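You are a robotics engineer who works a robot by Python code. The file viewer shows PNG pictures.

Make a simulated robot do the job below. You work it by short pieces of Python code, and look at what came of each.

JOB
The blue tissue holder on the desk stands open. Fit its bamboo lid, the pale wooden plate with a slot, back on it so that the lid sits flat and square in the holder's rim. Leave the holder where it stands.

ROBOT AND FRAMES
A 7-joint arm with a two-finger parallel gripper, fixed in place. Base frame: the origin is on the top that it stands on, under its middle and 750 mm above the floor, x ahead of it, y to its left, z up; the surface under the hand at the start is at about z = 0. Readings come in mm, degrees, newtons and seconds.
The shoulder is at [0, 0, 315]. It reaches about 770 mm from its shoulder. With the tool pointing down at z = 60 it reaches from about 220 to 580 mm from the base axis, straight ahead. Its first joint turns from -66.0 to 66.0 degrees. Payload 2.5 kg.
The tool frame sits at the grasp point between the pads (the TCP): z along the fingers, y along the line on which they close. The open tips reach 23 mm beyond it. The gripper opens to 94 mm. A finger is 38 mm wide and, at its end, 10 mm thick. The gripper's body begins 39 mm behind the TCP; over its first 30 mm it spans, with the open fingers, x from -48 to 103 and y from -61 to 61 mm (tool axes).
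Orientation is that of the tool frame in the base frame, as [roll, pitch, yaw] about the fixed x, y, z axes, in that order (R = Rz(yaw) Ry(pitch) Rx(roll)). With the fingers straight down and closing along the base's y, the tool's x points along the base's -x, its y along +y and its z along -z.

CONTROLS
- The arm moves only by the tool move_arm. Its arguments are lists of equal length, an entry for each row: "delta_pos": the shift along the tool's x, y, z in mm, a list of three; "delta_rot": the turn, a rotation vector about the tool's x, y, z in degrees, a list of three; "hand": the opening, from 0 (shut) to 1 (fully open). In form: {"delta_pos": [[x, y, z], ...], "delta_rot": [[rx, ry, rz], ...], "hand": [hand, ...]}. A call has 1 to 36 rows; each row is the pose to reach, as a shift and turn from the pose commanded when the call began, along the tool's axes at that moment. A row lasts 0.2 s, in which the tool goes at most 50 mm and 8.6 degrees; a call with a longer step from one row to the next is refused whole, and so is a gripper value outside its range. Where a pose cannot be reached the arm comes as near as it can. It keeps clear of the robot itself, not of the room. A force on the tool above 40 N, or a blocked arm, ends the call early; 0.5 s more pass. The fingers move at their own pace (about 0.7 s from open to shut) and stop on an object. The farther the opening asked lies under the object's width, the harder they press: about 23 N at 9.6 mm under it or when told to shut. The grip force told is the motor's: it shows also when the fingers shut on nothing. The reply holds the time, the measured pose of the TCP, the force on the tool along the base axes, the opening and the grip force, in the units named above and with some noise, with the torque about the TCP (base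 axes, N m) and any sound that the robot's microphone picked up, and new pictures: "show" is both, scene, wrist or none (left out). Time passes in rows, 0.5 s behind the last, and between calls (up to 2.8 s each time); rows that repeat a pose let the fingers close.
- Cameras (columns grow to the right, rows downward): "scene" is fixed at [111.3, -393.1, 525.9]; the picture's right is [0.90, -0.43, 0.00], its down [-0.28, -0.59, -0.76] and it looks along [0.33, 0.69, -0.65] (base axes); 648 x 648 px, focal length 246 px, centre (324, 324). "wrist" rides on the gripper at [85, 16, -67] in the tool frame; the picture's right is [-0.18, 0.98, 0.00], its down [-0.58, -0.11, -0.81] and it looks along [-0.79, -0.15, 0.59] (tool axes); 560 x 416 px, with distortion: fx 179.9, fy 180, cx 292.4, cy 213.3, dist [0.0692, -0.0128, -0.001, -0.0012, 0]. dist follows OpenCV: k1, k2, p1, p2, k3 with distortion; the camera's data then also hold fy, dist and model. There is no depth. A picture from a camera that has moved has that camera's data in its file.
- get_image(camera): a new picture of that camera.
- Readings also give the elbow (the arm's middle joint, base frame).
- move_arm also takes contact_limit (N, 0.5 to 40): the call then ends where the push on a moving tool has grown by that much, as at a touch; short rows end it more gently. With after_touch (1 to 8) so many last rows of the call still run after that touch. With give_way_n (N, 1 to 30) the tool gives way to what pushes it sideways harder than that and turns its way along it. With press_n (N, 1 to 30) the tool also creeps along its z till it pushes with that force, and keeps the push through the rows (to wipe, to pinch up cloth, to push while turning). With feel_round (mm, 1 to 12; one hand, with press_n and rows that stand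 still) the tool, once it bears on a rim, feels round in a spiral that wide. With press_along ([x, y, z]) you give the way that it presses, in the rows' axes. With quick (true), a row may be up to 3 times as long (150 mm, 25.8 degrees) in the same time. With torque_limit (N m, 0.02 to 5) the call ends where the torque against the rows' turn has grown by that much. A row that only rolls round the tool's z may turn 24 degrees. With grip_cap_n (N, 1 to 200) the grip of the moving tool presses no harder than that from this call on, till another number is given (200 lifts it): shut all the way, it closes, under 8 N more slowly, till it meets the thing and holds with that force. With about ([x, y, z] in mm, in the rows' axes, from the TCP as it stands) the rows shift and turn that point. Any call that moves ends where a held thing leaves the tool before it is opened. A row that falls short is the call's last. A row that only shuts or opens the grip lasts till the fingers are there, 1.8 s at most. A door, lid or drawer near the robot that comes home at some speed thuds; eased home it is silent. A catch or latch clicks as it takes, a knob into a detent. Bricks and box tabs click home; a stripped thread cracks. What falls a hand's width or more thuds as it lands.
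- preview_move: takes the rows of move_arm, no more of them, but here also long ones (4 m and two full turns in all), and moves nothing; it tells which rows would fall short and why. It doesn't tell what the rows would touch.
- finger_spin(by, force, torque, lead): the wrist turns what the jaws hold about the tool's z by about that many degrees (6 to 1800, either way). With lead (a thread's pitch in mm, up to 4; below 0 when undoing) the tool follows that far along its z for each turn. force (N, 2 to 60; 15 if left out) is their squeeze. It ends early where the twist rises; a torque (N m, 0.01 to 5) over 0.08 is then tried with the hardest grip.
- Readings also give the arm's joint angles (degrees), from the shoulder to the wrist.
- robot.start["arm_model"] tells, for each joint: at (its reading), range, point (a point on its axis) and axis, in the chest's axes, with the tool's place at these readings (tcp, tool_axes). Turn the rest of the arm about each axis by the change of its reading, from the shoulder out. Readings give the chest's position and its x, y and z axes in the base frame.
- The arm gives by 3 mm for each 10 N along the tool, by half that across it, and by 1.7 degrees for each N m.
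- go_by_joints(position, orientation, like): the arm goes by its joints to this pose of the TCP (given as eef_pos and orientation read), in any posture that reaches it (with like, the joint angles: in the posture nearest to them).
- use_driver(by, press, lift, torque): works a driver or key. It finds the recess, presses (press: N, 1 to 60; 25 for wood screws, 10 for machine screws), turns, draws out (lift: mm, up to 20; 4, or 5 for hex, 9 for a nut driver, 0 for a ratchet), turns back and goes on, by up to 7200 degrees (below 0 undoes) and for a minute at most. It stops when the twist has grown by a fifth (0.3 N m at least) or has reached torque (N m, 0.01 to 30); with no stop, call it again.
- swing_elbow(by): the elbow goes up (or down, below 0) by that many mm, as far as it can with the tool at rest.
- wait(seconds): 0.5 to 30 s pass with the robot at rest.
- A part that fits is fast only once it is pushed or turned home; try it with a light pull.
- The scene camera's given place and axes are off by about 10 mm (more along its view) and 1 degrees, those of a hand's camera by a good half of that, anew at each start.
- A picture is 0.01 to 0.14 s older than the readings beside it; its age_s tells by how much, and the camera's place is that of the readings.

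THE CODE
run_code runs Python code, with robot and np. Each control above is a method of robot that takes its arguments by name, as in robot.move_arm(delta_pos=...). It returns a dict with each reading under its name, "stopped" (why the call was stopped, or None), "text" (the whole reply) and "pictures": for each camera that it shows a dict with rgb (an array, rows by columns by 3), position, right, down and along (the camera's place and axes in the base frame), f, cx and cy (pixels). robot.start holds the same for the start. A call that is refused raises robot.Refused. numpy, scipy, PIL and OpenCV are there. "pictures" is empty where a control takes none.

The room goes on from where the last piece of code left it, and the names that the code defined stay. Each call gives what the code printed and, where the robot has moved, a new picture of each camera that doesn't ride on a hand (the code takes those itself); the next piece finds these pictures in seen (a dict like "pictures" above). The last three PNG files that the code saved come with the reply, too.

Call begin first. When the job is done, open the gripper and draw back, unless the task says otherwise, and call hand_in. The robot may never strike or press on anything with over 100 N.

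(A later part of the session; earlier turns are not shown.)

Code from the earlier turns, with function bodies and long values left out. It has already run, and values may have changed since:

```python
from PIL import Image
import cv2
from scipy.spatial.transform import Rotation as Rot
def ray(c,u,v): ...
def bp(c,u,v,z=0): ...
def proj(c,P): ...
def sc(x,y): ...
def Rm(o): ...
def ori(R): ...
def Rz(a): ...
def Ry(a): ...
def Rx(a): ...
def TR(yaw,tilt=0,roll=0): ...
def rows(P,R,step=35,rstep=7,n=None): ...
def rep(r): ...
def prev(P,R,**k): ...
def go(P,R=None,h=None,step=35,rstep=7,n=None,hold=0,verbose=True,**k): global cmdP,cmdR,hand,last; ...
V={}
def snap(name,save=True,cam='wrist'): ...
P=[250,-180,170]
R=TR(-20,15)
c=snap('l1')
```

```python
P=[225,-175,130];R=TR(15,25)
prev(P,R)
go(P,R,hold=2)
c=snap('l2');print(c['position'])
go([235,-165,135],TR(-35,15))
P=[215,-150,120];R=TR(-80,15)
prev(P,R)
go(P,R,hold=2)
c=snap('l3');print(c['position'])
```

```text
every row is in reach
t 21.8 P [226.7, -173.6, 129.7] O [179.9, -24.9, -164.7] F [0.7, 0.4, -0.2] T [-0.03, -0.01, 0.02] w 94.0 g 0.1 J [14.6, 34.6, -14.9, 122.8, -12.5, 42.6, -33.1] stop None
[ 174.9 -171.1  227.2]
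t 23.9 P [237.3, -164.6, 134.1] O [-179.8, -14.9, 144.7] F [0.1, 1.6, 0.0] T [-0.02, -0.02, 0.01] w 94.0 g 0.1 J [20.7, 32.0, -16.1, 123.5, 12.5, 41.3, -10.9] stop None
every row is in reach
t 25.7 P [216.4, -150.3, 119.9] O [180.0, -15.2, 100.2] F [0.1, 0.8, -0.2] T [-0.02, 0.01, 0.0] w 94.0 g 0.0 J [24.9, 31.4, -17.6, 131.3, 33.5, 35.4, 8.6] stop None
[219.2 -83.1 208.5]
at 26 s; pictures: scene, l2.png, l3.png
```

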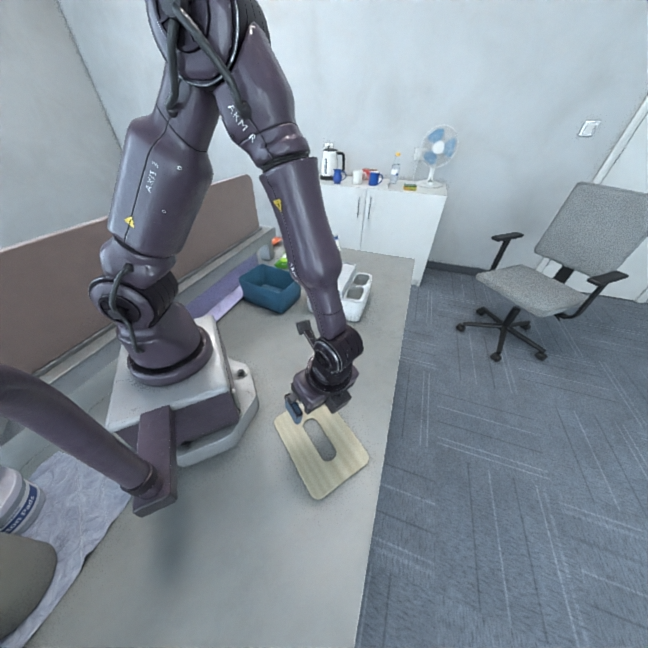

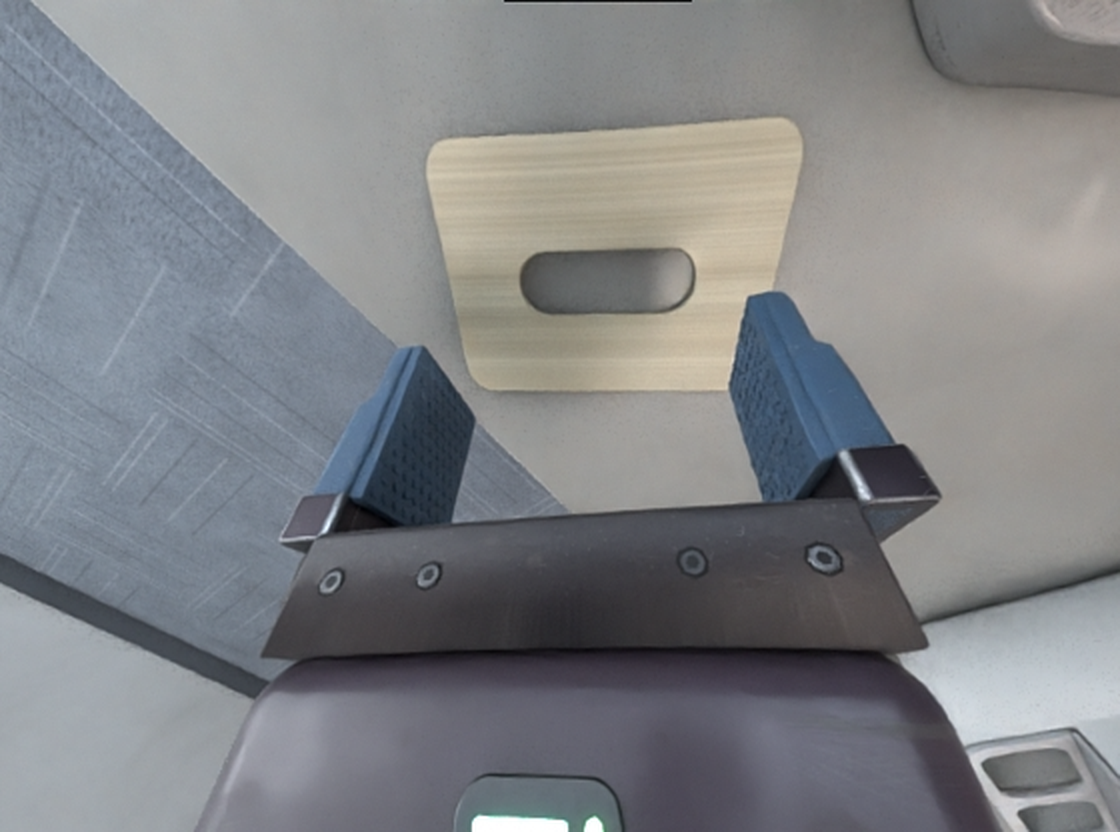

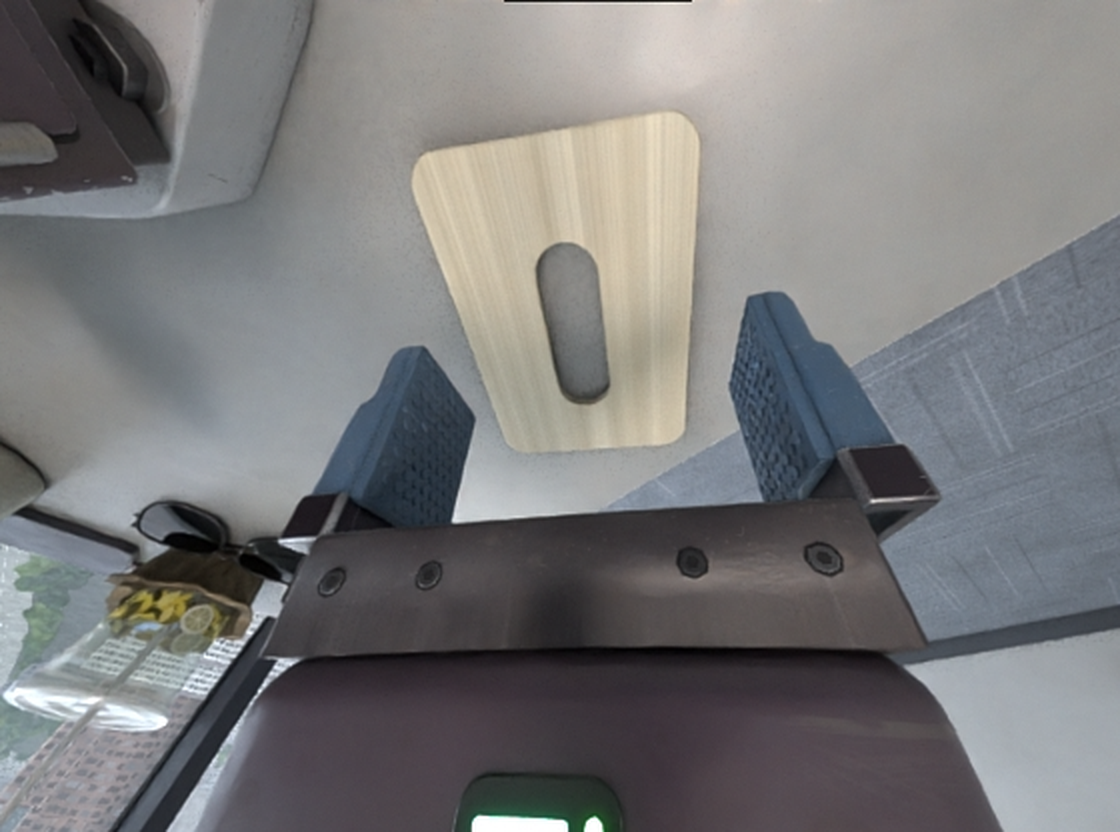

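```python
P=[225,-60,120];R=TR(-80,0)
prev(P,R)
P=[240,-80,80]
go(P,R,hold=2)
c=snap('l4',save=False);print(c['position'])
P=[215,-150,50]
go(P,R,hold=2)
c=snap('l5');print(c['position'])
Image.fromarray(V['l4']['rgb']).crop((200,100,440,280)).resize((1440,1080),Image.LANCZOS).save('l4z.png')
Image.fromarray(V['l5']['rgb']).crop((180,80,420,260)).resize((1440,1080),Image.LANCZOS).save('l5z.png')
```

```text
every row is in reach
t 26.8 P [240.8, -79.8, 80.9] O [179.9, 0.1, 100.0] F [0.5, 0.0, -0.3] T [0.0, -0.04, -0.01] w 94.0 g 0.1 J [8.2, 35.0, -10.5, 139.1, 43.4, 8.6, 20.1] stop None
[240.4   8.  148.9]
t 27.9 P [215.6, -151.5, 49.2] O [179.9, -0.1, 100.2] F [-0.3, -0.1, 0.7] T [-0.03, -0.01, -0.02] w 94.0 g 0.1 J [32.4, 42.3, -2.9, 135.0, 38.4, 3.4, 7.0] stop None
[215.7 -65.  117.7]
at 28 s; pictures: scene, l5.png, l4z.png, l5z.png
```

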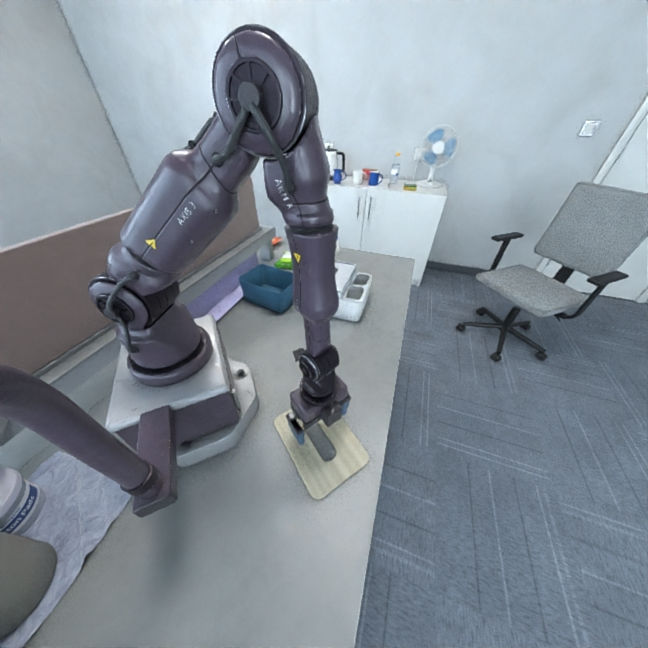

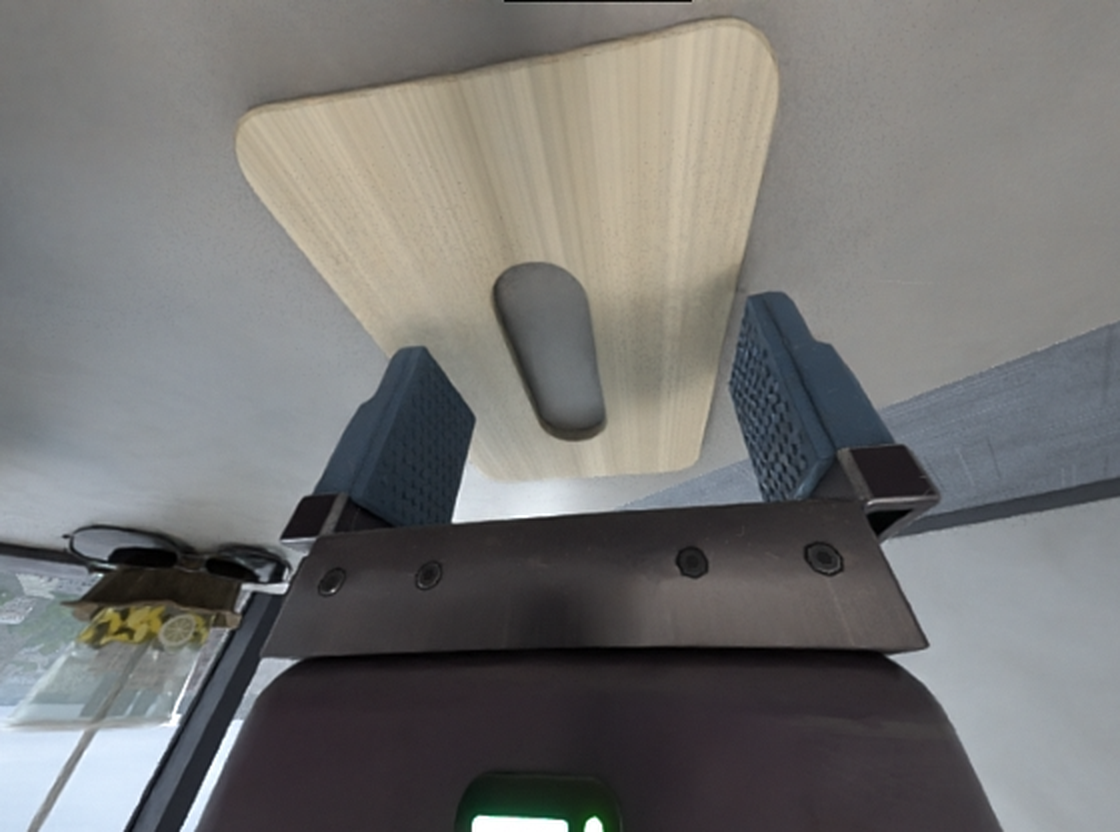

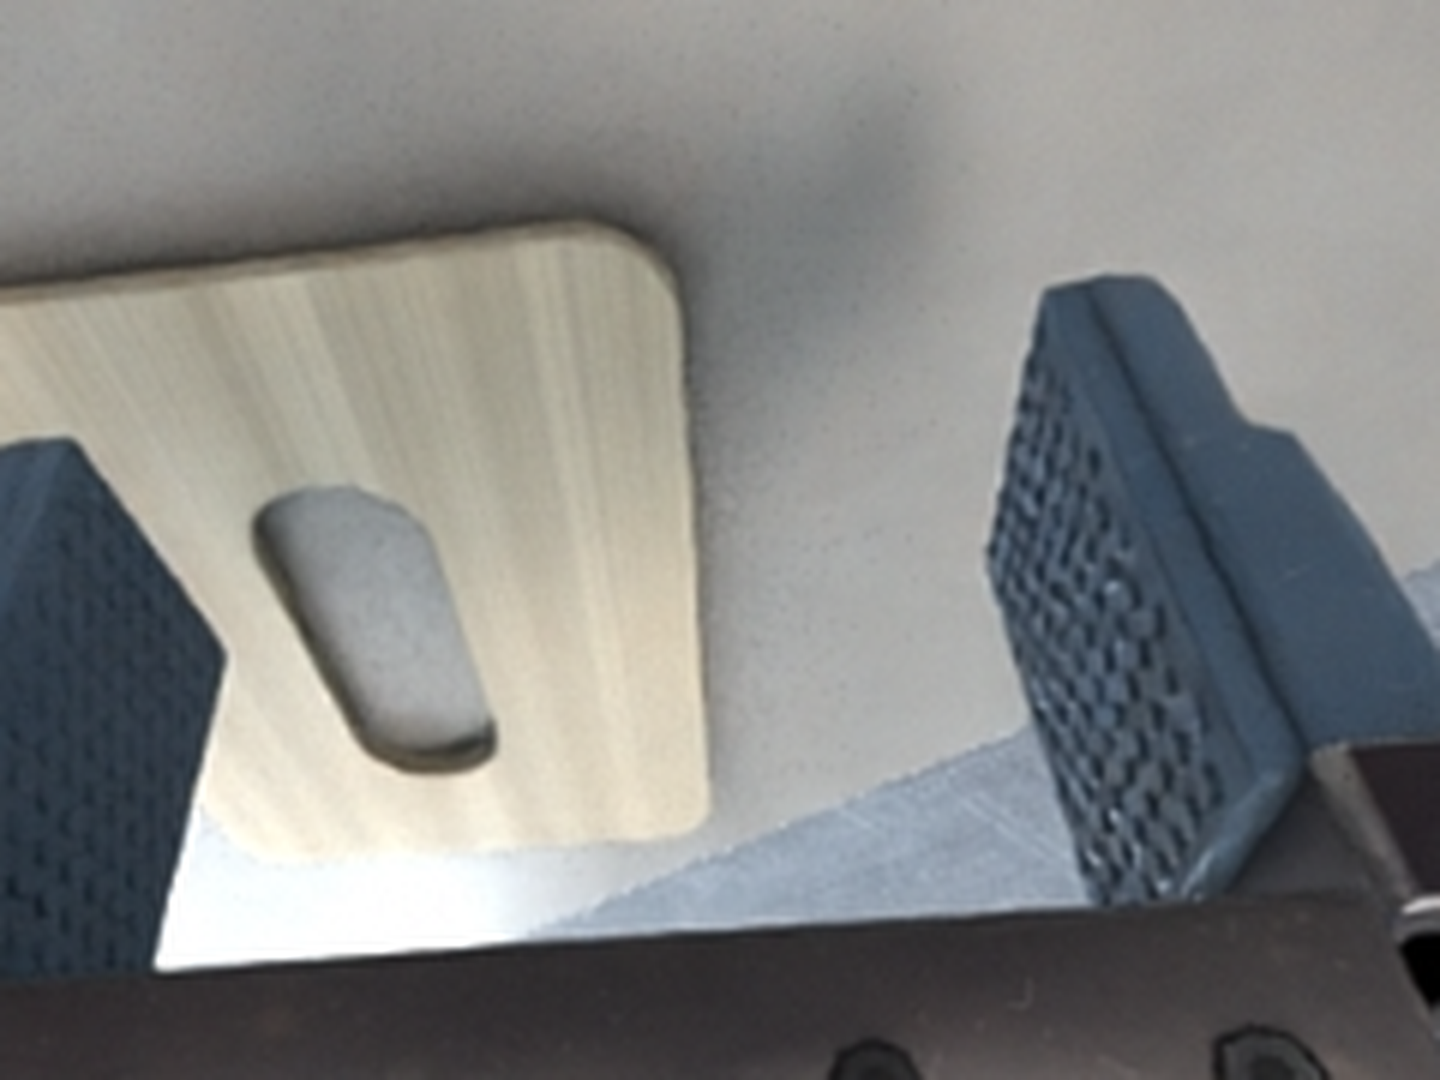

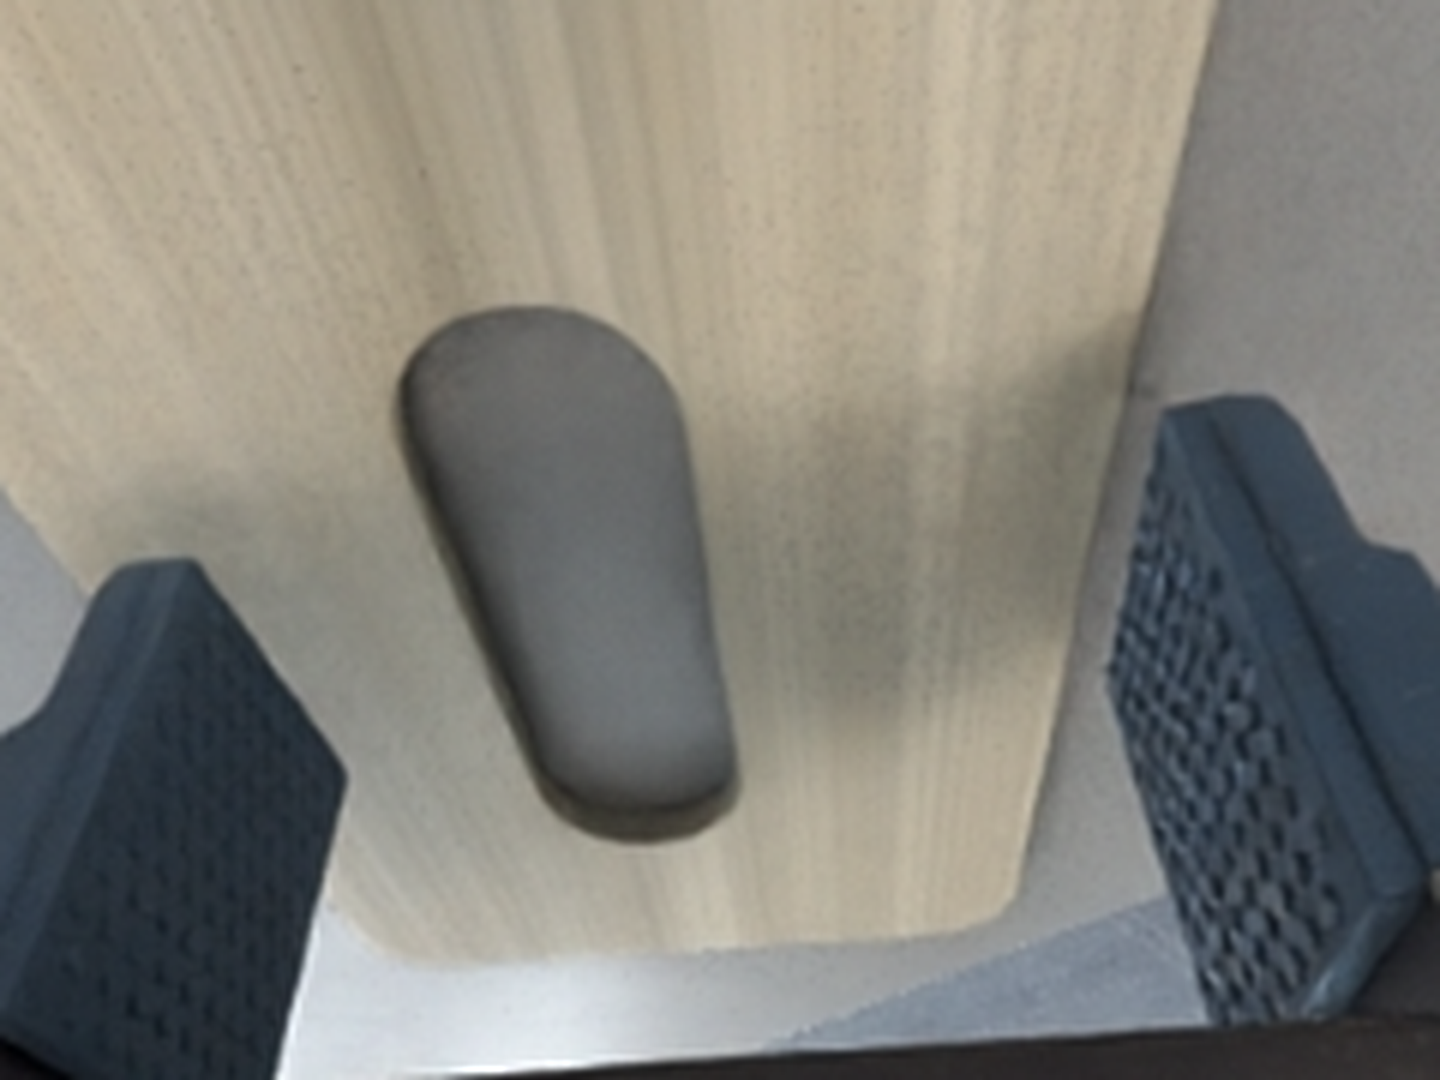

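```python
from scipy.optimize import least_squares
from scipy.ndimage import map_coordinates, gaussian_filter
from PIL import ImageDraw
def corr(c,d):
    c=dict(c);M=np.c_[c['right'],c['down'],c['along']]
    c['position']=np.array(c['position'])+M@np.array(d[:3])
    M=M@Rot.from_rotvec(d[3:6],degrees=True).as_matrix()
    c['right'],c['down'],c['along']=M.T
    return c
def rrect(a,b,r,ns=14,nc=4):
    # half sizes a,b; returns pts, normals
    pts=[];nr=[]
    for k,(sx,sy) in enumerate([(1,1),(-1,1),(-1,-1),(1,-1)]):
        for t in (np.arange(nc)+.5)/nc*np.pi/2+k*np.pi/2:
            n=np.array([np.cos(t),np.sin(t)]);pts.append(np.array([sx*(a-r),sy*(b-r)])+r*n);nr.append(n)
        for t in np.linspace(-1,1,ns):
            if k==0: pts.append([-t*(a-r),b]);nr.append([0,1])
            if k==1: pts.append([-a,-t*(b-r)]);nr.append([-1,0])
            if k==2: pts.append([t*(a-r),-b]);nr.append([0,-1])
            if k==3: pts.append([a,t*(b-r)]);nr.append([1,0])
    return np.array(pts,float),np.array(nr,float)
def place(p,n,cx,cy,ang,z):
    M=Rz(ang)[:2,:2]
    return np.c_[p@M.T+[cx,cy],np.zeros(len(p))+z],np.c_[n@M.T,np.zeros(len(p))]
def ortho(c,cx,cy,ang,z,hw=120,hh=90,s=5):
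    xs=np.arange(-hw,hw,1/s);ys=np.arange(hh,-hh,-1/s)
    X,Y=np.meshgrid(xs,ys);P,_=place(np.c_[X.ravel(),Y.ravel()],np.zeros((X.size,2)),cx,cy,ang,z)
    uv=proj(c,P).astype(np.float32)
    return cv2.remap(c['rgb'],uv[:,0].reshape(X.shape),uv[:,1].reshape(X.shape),cv2.INTER_CUBIC)
def q(n,pts,z): print(n,[bp(V[n],u/2-.25,v/2-.25,z) for u,v in pts])
q('l2',[(424,142),(806,114),(470,391),(520,283),(696,278),(606,250),(606,314)],8)
q('l3',[(408,155),(701,107),(508,454),(686,445),(565,242),(587,404)],8)
q('l5',[(222,115),(788,8),(535,262),(575,440)],8)
for z in (80,85,90):
    q('h2',[(332,28),(780,42),(395,355),(708,378)],z)
    q('h6',[(548,160),(840,123),(583,446)],z)
    q('h4',[(165,148),(860,178),(712,438)],z)
```

```text
l2 [array([ 153.2, -267.9,    8. ]), array([128.8, -94.3,   8. ]), array([ 282. , -255.2,    8. ]), array([ 210. , -221.6,    8. ]), array([ 197., -124.,    8.]), array([ 188.3, -174.8,    8. ]), array([ 221.1, -170.6,    8. ])]
l3 [array([132.2, -93.8,   8. ]), array([256.9, -78.3,   8. ]), array([ 150.2, -273.4,    8. ]), array([ 283.4, -259.1,    8. ]), array([ 199.9, -126.1,    8. ]), array([ 211. , -224.6,    8. ])]
l5 [array([133.1, -93.6,   8. ]), array([255.3, -77.6,   8. ]), array([ 199.7, -126.6,    8. ]), array([ 209.2, -225.7,    8. ])]
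h2 [array([264.5, 241.5,  80. ]), array([157.5, 389.5,  80. ]), array([374.8, 320.6,  80. ]), array([266.5, 468.8,  80. ])]
h6 [array([368.8, 317.5,  80. ]), array([261. , 242.7,  80. ]), array([262.4, 470.6,  80. ])]
h4 [array([273.9, 242.5,  80. ]), array([160.3, 399.8,  80. ]), array([268.1, 477.1,  80. ])]
h2 [array([264.2, 245.1,  85. ]), array([159.9, 389.5,  85. ]), array([371.8, 322.3,  85. ]), array([266.2, 466.9,  85. ])]
h6 [array([368.4, 316.9,  85. ]), array([263. , 243.8,  85. ]), array([264.4, 466.5,  85. ])]
h4 [array([269.8, 245.2,  85. ]), array([160.8, 396.1,  85. ]), array([264.3, 470.3,  85. ])]
h2 [array([263.9, 248.8,  90. ]), array([162.2, 389.6,  90. ]), array([368.8, 324.1,  90. ]), array([265.8, 465. ,  90. ])]
h6 [array([367.9, 316.3,  90. ]), array([265.1, 244.9,  90. ]), array([266.4, 462.4,  90. ])]
h4 [array([265.8, 247.8,  90. ]), array([161.4, 392.4,  90. ]), array([260.5, 463.5,  90. ])]
at 28 s; pictures: none, as the robot has not moved
```

```python
def feat(c,kind):
    im=c['rgb'].astype(float)
    if kind=='lid': f=im[...,0]-im[...,2]
    elif kind=='blue': f=-im[...,0]
    else: f=im.mean(2)
    return gaussian_filter(f,0.6)
# static gripper mask (open fingers)
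gm=np.zeros((832,1120),np.uint8)
cv2.fillPoly(gm,[np.array([(395,345),(425,342),(480,415),(458,518),(765,498),(725,385),(745,292),(787,288),(835,340),(945,490),(1120,832),(0,832),(275,540),(355,402)])],255)
gm=cv2.dilate(gm,np.ones((9,9),np.uint8))[::2,::2]>0
def search(c,F,P,N,rng,sign):
    uv=proj(c,P);n=proj(c,P+N*0.5)-uv
    T=np.c_[-N[:,1],N[:,0],N[:,2]*0];t=proj(c,P+T*0.5)-uv;t/=np.linalg.norm(t,axis=1)[:,None]
    nn=np.c_[-t[:,1],t[:,0]];nn*=np.sign((nn*n).sum(1))[:,None]
    ss=np.arange(-rng,rng+.01,.1);out=[];ok=[]
    for p,a,b in zip(uv,nn,t):
        if not(5<p[0]<555 and 5<p[1]<411) or gm[int(p[1]),int(p[0])]: out.append(p);ok.append(False);continue
        pr=sum(map_coordinates(F,[p[1]+ss*a[1]+k*b[1],p[0]+ss*a[0]+k*b[0]],order=3,mode='nearest',prefilter=False) for k in(-1,0,1))/3
        g=sign*np.gradient(pr,.1);i=np.argmax(g)
        out.append(p+ss[i]*a);ok.append(0<i<len(ss)-1 and g[i]>2.5)
    return np.array(out),nn,np.array(ok)
names=['d0','d1','d2','d3','d4','d5','lx','ly','la','lz','lA','lB','lr','sx','sy','sA','sB','hx','hy','ha','hz','hA','hB','hr','hw']
X=dict(zip(names,[0,0,0,0,0,0,204.5,-174,97,8,88,64,12,0,0,49.5,16.5,264.5,356,125.8,86,89,66,12,2.5]))
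def model(X,kind):
    if kind=='lo':
        p,n=rrect(X['lA'],X['lB'],X['lr']);return place(p,n,X['lx'],X['ly'],X['la'],X['lz'])
    if kind=='ls':
        p,n=rrect(X['sA'],X['sB'],X['sB']-.5,ns=5);return place(p+[X['sx'],X['sy']],-n,X['lx'],X['ly'],X['la'],X['lz'])
    if kind=='ho':
        p,n=rrect(X['hA'],X['hB'],X['hr']);return place(p,n,X['hx'],X['hy'],X['ha'],X['hz'])
    if kind=='hi':
        w=X['hw'];p,n=rrect(X['hA']-w,X['hB']-w,X['hr']-w);return place(p,-n,X['hx'],X['hy'],X['ha'],X['hz'])
def dd(X): return [X['d%d'%i] for i in range(6)]
LV=['l1','l2','l3','l4','l5'];HV=['h1','h2','h3','h4','h5','h6','h7']
def collect(X,rng):
    obs=[]
    for v in LV+HV:
        c=corr(V[v],dd(X))
        for kind in (['lo','ls'] if v in LV else ['ho','hi']):
            P,N=model(X,kind)
            dv=c['position']-P;dv/=np.linalg.norm(dv,axis=1)[:,None];fa=(dv*N).sum(1)
            if kind in('lo','ls'): F=feat(c,'lid');sg=-1;use=fa<0.1
            elif kind=='ho': F=feat(c,'blue');sg=-1;use=fa<0.03
            else: continue
            o,nn,ok=search(c,F,P,N,rng,sg)
            obs.append((v,kind,o,nn,ok&use))
    return obs
def fit(X,obs,free,pv=True):
    vs=LV+HV
    def res(x,show=False):
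        Y=dict(X);Y.update(zip(free,x));e=x[len(free):].reshape(-1,6);r=[]
        for v,kind,o,nn,ok in obs:
            c=corr(V[v],np.array(dd(Y))+e[vs.index(v)]);P,N=model(Y,kind)
            z=((proj(c,P)-o)*nn).sum(1)[ok];r.append(z/0.5)
            if show: print(v,kind,ok.sum(),np.round(np.median(abs(z)),2),end='; ')
        r.append(np.array(dd(Y))/[4,4,4,.5,.5,.5]*2)
        r.append((e/[.5,.5,.5,.1,.1,.1]).ravel()*2)
        return np.concatenate(r)
    s=least_squares(res,np.r_[[X[k] for k in free],np.zeros(6*len(vs))],loss='soft_l1',f_scale=1.5)
    res(s.x,True);print()
    Y=dict(X);Y.update(zip(free,s.x));return Y,s
free=[k for k in names if k!='hw']
for rng in (7,4,2.5):
    obs=collect(X,rng);X,sol=fit(X,obs,free)
print({k:round(float(v),2) for k,v in X.items()})
cov=np.linalg.inv(sol.jac.T@sol.jac);print(dict(zip(free,np.round(2*np.sqrt(np.diag(cov)),2).tolist())))
def overlay(c,sets,fn,box=None,s=3):
    im=Image.fromarray(c['rgb']);box=box or (0,0)+im.size
    im=im.crop(box).resize(((box[2]-box[0])*s,(box[3]-box[1])*s),Image.LANCZOS);d=ImageDraw.Draw(im)
    for P,col in sets:
        for u,v in (proj(c,P)+.5-box[:2])*s: d.ellipse([u-1.5,v-1.5,u+1.5,v+1.5],fill=col)
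    if fn: im.save(fn)
    return im
overlay(corr(V['h4'],dd(X)),[(model(X,'ho')[0],'red')],'o1.png',(70,0,450,260),4)
overlay(corr(V['h6'],dd(X)),[(model(X,'ho')[0],'red')],'o2.png',(230,30,450,260),5)
overlay(corr(V['l5'],dd(X)),[(model(X,'lo')[0],'red'),(model(X,'ls')[0],'red')],'o3.png',(90,0,450,260),4)
```

```text
l1 lo 56 0.11; l1 ls 24 0.11; l2 lo 61 0.15; l2 ls 9 0.16; l3 lo 72 0.1; l3 ls 18 0.13; l4 lo 43 0.21; l4 ls 18 0.14; l5 lo 48 0.14; l5 ls 17 0.16; h1 ho 72 0.3; h2 ho 67 0.42; h3 ho 45 0.29; h4 ho 37 0.33; h5 ho 46 0.6; h6 ho 44 0.56; h7 ho 62 0.4; 
l1 lo 55 0.11; l1 ls 24 0.07; l2 lo 62 0.12; l2 ls 10 0.16; l3 lo 72 0.12; l3 ls 18 0.11; l4 lo 43 0.2; l4 ls 18 0.14; l5 lo 49 0.12; l5 ls 18 0.11; h1 ho 72 0.25; h2 ho 67 0.35; h3 ho 44 0.15; h4 ho 36 0.35; h5 ho 46 0.62; h6 ho 45 0.71; h7 ho 63 0.34; 
l1 lo 55 0.12; l1 ls 24 0.1; l2 lo 62 0.14; l2 ls 10 0.16; l3 lo 72 0.14; l3 ls 18 0.12; l4 lo 43 0.18; l4 ls 18 0.17; l5 lo 49 0.14; l5 ls 18 0.11; h1 ho 72 0.22; h2 ho 68 0.27; h3 ho 44 0.14; h4 ho 35 0.38; h5 ho 44 0.43; h6 ho 45 0.63; h7 ho 60 0.29; 
{'d0': 0.66, 'd1': -3.24, 'd2': 3.32, 'd3': -0.18, 'd4': -0.26, 'd5': 0.0, 'lx': 204.19, 'ly': -173.84, 'la': 97.41, 'lz': 6.23, 'lA': 89.37, 'lB': 64.48, 'lr': 16.25, 'sx': 0.5, 'sy': 0.07, 'sA': 48.17, 'sB': 16.42, 'hx': 263.7, 'hy': 355.81, 'ha': 125.52, 'hz': 85.75, 'hA': 88.63, 'hB': 64.31, 'hr': 17.2, 'hw': 2.5}
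{'d0': 0.96, 'd1': 1.38, 'd2': 2.0, 'd3': 0.14, 'd4': 0.27, 'd5': 0.29, 'lx': 0.51, 'ly': 0.66, 'la': 0.37, 'lz': 2.0, 'lA': 0.6, 'lB': 0.44, 'lr': 0.49, 'sx': 0.82, 'sy': 0.17, 'sA': 0.88, 'sB': 0.21, 'hx': 0.52, 'hy': 0.51, 'ha': 0.38, 'hz': 1.76, 'hA': 0.56, 'hB': 0.41, 'hr': 0.6}
at 28 s; pictures: o1.png, o2.png, o3.png
```

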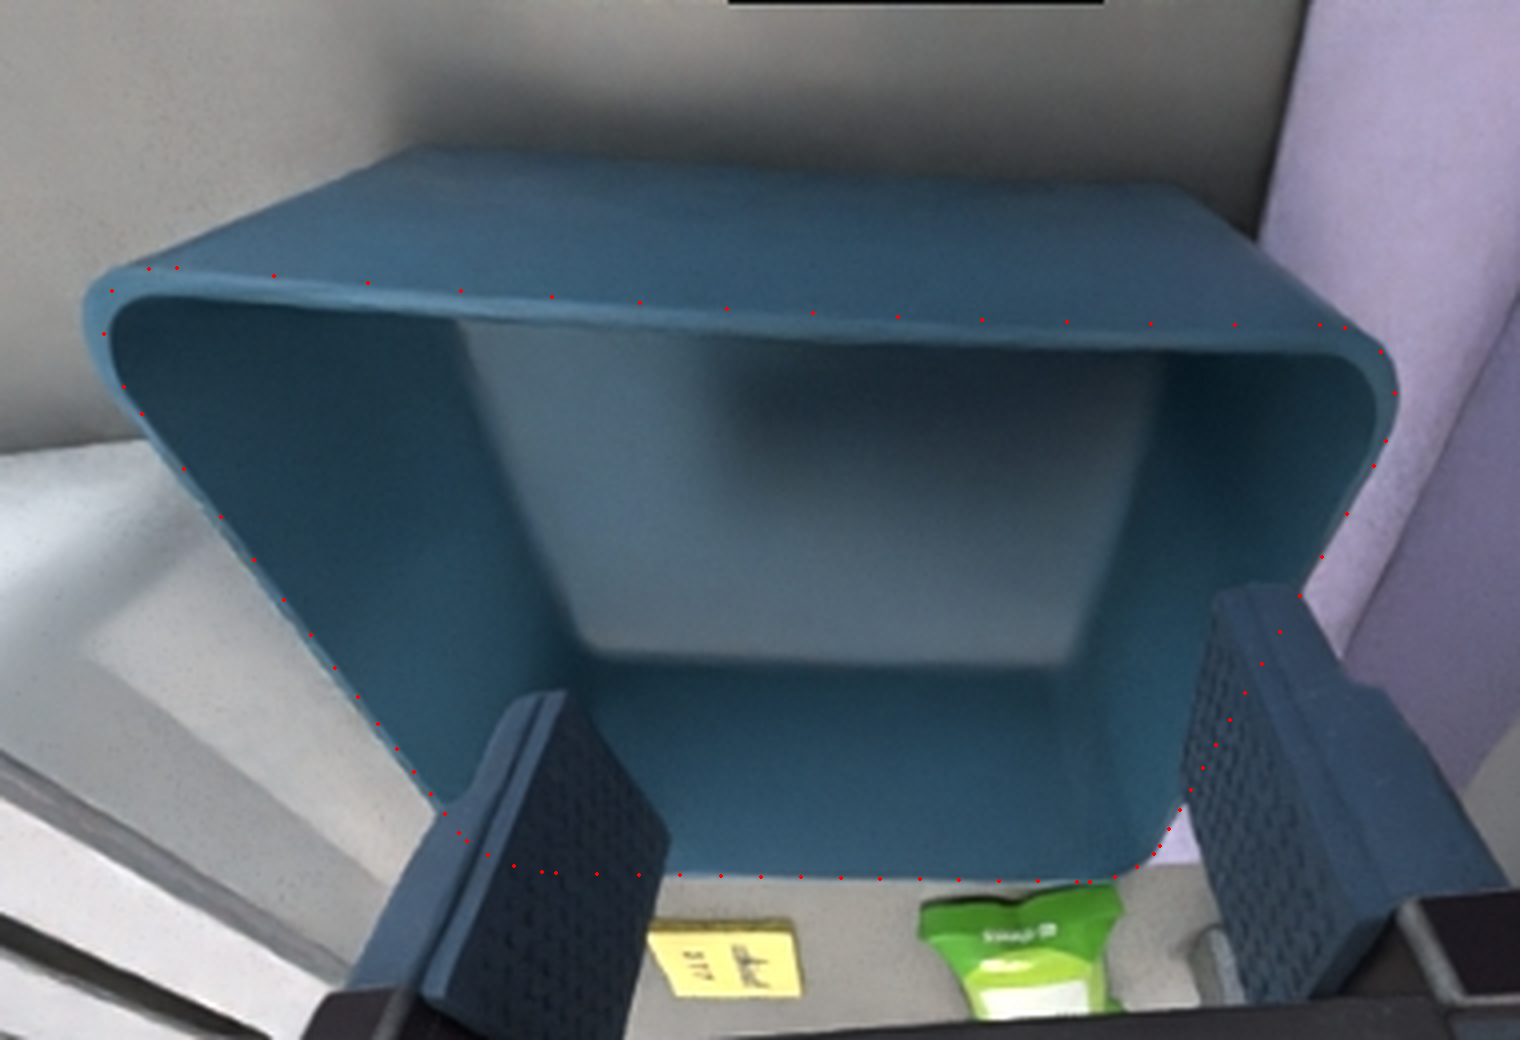

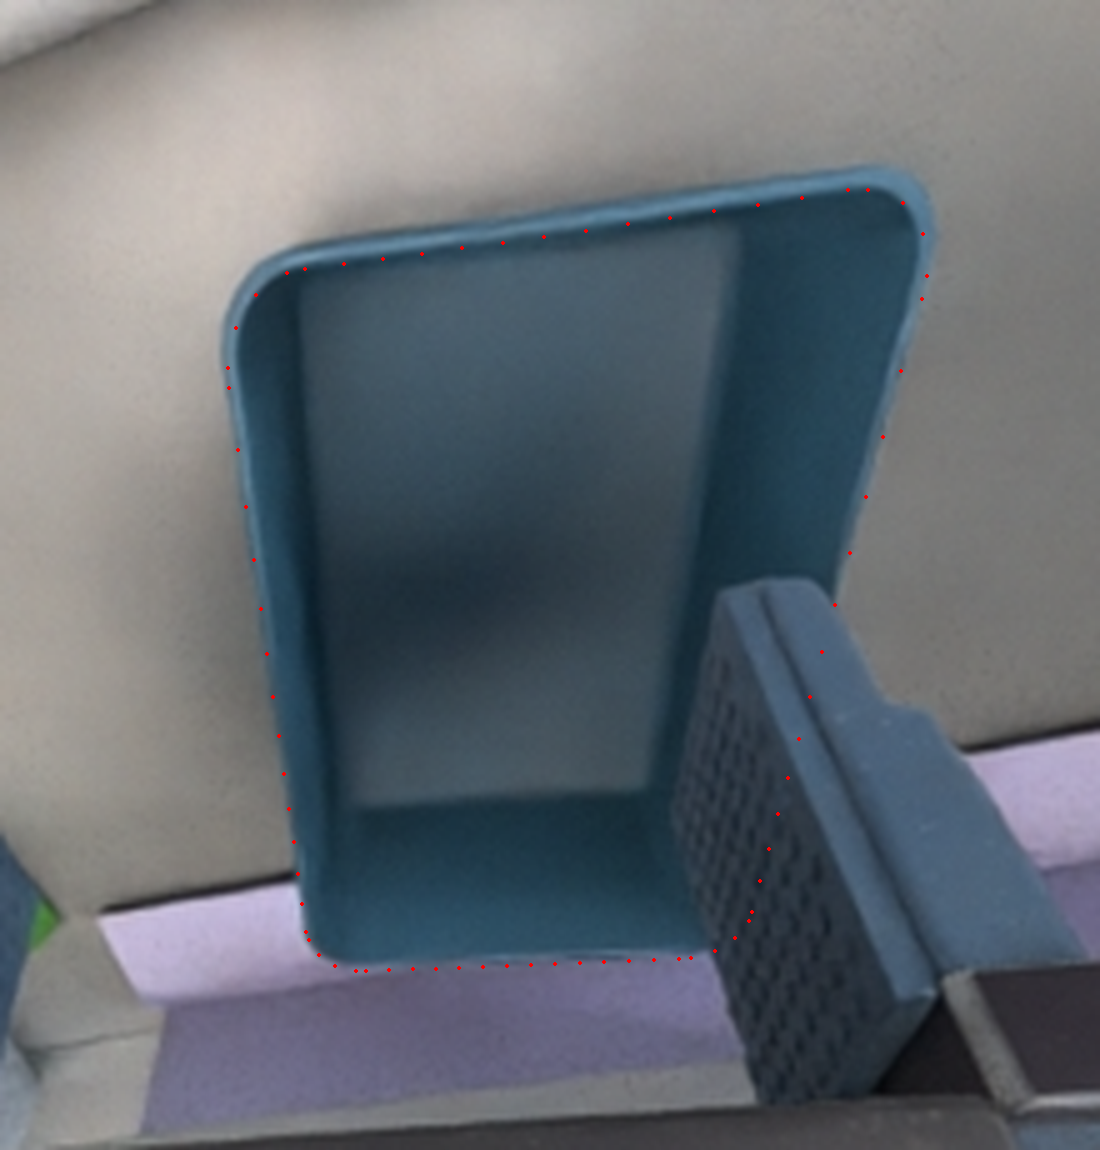

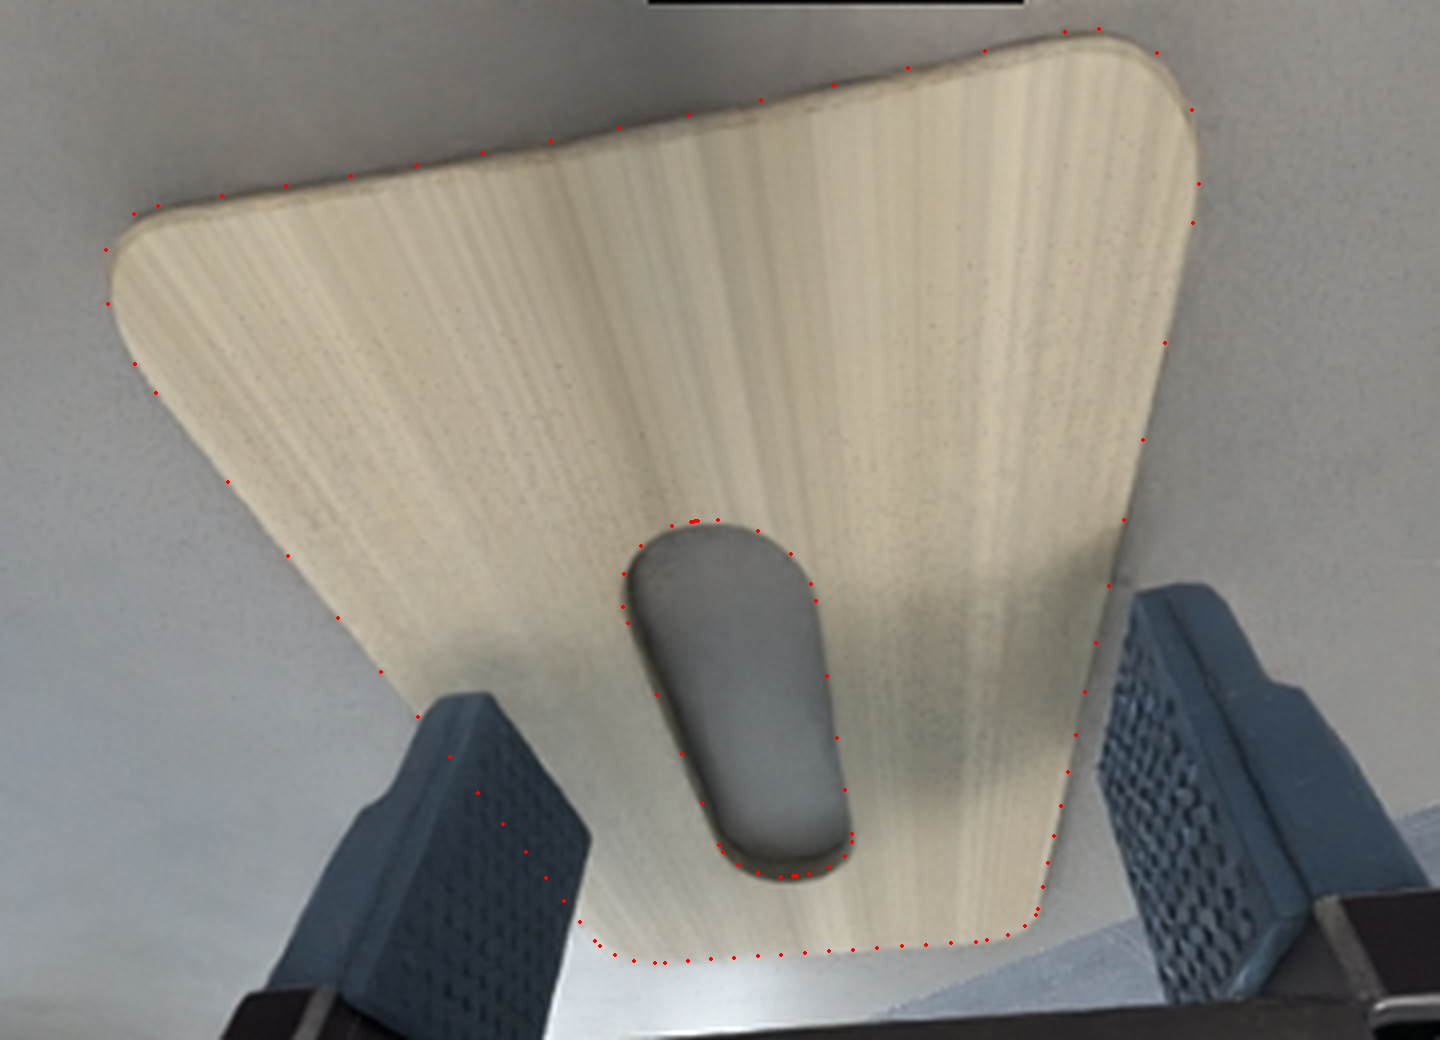

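```python
c=V['l5']
def t2b(c,p): return np.atleast_2d(p)@c['R'].T+c['P']
tips=np.array([[x,y,z] for x in (-19,19) for y in (-57,-47,47,57) for z in (23,)]+[[x,y,0] for x in(-19,19) for y in(-47,47)])
im1=overlay(corr(c,dd(X)),[(t2b(c,tips),'red'),(t2b(c,np.array([[x,y,23] for x in np.arange(-19,20,2) for y in(-47,47)])),'yellow')],'o1.png',(160,130,440,270),5)
ims=[ortho(corr(V[v],dd(X)),X['hx'],X['hy'],X['ha'],X['hz'],105,80,3) for v in ['h1','h2','h3','h4','h6','h7']]
p,_=rrect(X['hA'],X['hB'],X['hr'])
for im in ims:
    for a,b in p: cv2.circle(im,(int(round((a+105)*3)),int(round((80-b)*3))),1,(255,0,0),-1)
Image.fromarray(np.vstack([np.hstack(ims[i:i+2]) for i in (0,2,4)])).save('o2.png')
print(np.round(sol.x[len(free):].reshape(-1,6),2).tolist())
for v in LV+HV:
    c=V[v];print(v,(c['position']-c['P'])@c['R'],np.round(c['along']@c['R'],4).tolist())
```

```text
[[-0.04, -0.1, -0.8, 0.05, 0.0, -0.02], [-0.16, 0.11, 0.0, -0.01, -0.04, 0.0], [-0.02, -0.27, 0.45, 0.04, -0.0, -0.0], [0.49, 0.39, 0.15, -0.1, 0.05, -0.01], [-0.11, -0.25, -0.28, 0.07, -0.02, -0.01], [-0.0, 0.29, 0.09, -0.08, -0.0, 0.0], [0.07, -0.28, 0.1, 0.02, -0.02, -0.0], [-0.22, -0.24, 0.45, 0.02, -0.02, 0.0], [0.1, -0.1, 0.79, 0.01, 0.06, 0.03], [0.3, -0.1, 0.02, 0.01, 0.03, 0.02], [-0.03, 1.47, -1.24, -0.06, 0.02, 0.01], [-0.16, 0.16, -0.55, -0.02, -0.04, -0.02]]
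l1 [ 84.6  16.1 -65.6] [-0.7937, -0.1488, 0.5898]
l2 [ 85.8  16.2 -67.6] [-0.7929, -0.1463, 0.5914]
l3 [ 86.6  14.7 -68.3] [-0.7935, -0.1471, 0.5905]
l4 [ 86.4  15.  -68.1] [-0.7921, -0.149, 0.5919]
l5 [ 85.2  15.5 -68.3] [-0.7928, -0.1484, 0.5913]
h1 [ 85.3  16.3 -68. ] [-0.7925, -0.1506, 0.591]
h2 [ 84.4  16.5 -67.3] [-0.7927, -0.1509, 0.5906]
h3 [ 85.6  16.2 -68. ] [-0.7939, -0.1462, 0.5902]
h4 [ 84.7  17.  -68.1] [-0.7929, -0.1461, 0.5916]
h5 [ 84.2  16.2 -66.5] [-0.7941, -0.1493, 0.5892]
h6 [ 84.5  16.6 -66.4] [-0.7926, -0.1504, 0.5908]
h7 [ 85.   17.4 -67.2] [-0.7922, -0.1477, 0.592]
at 28 s; pictures: o1.png, o2.png
```

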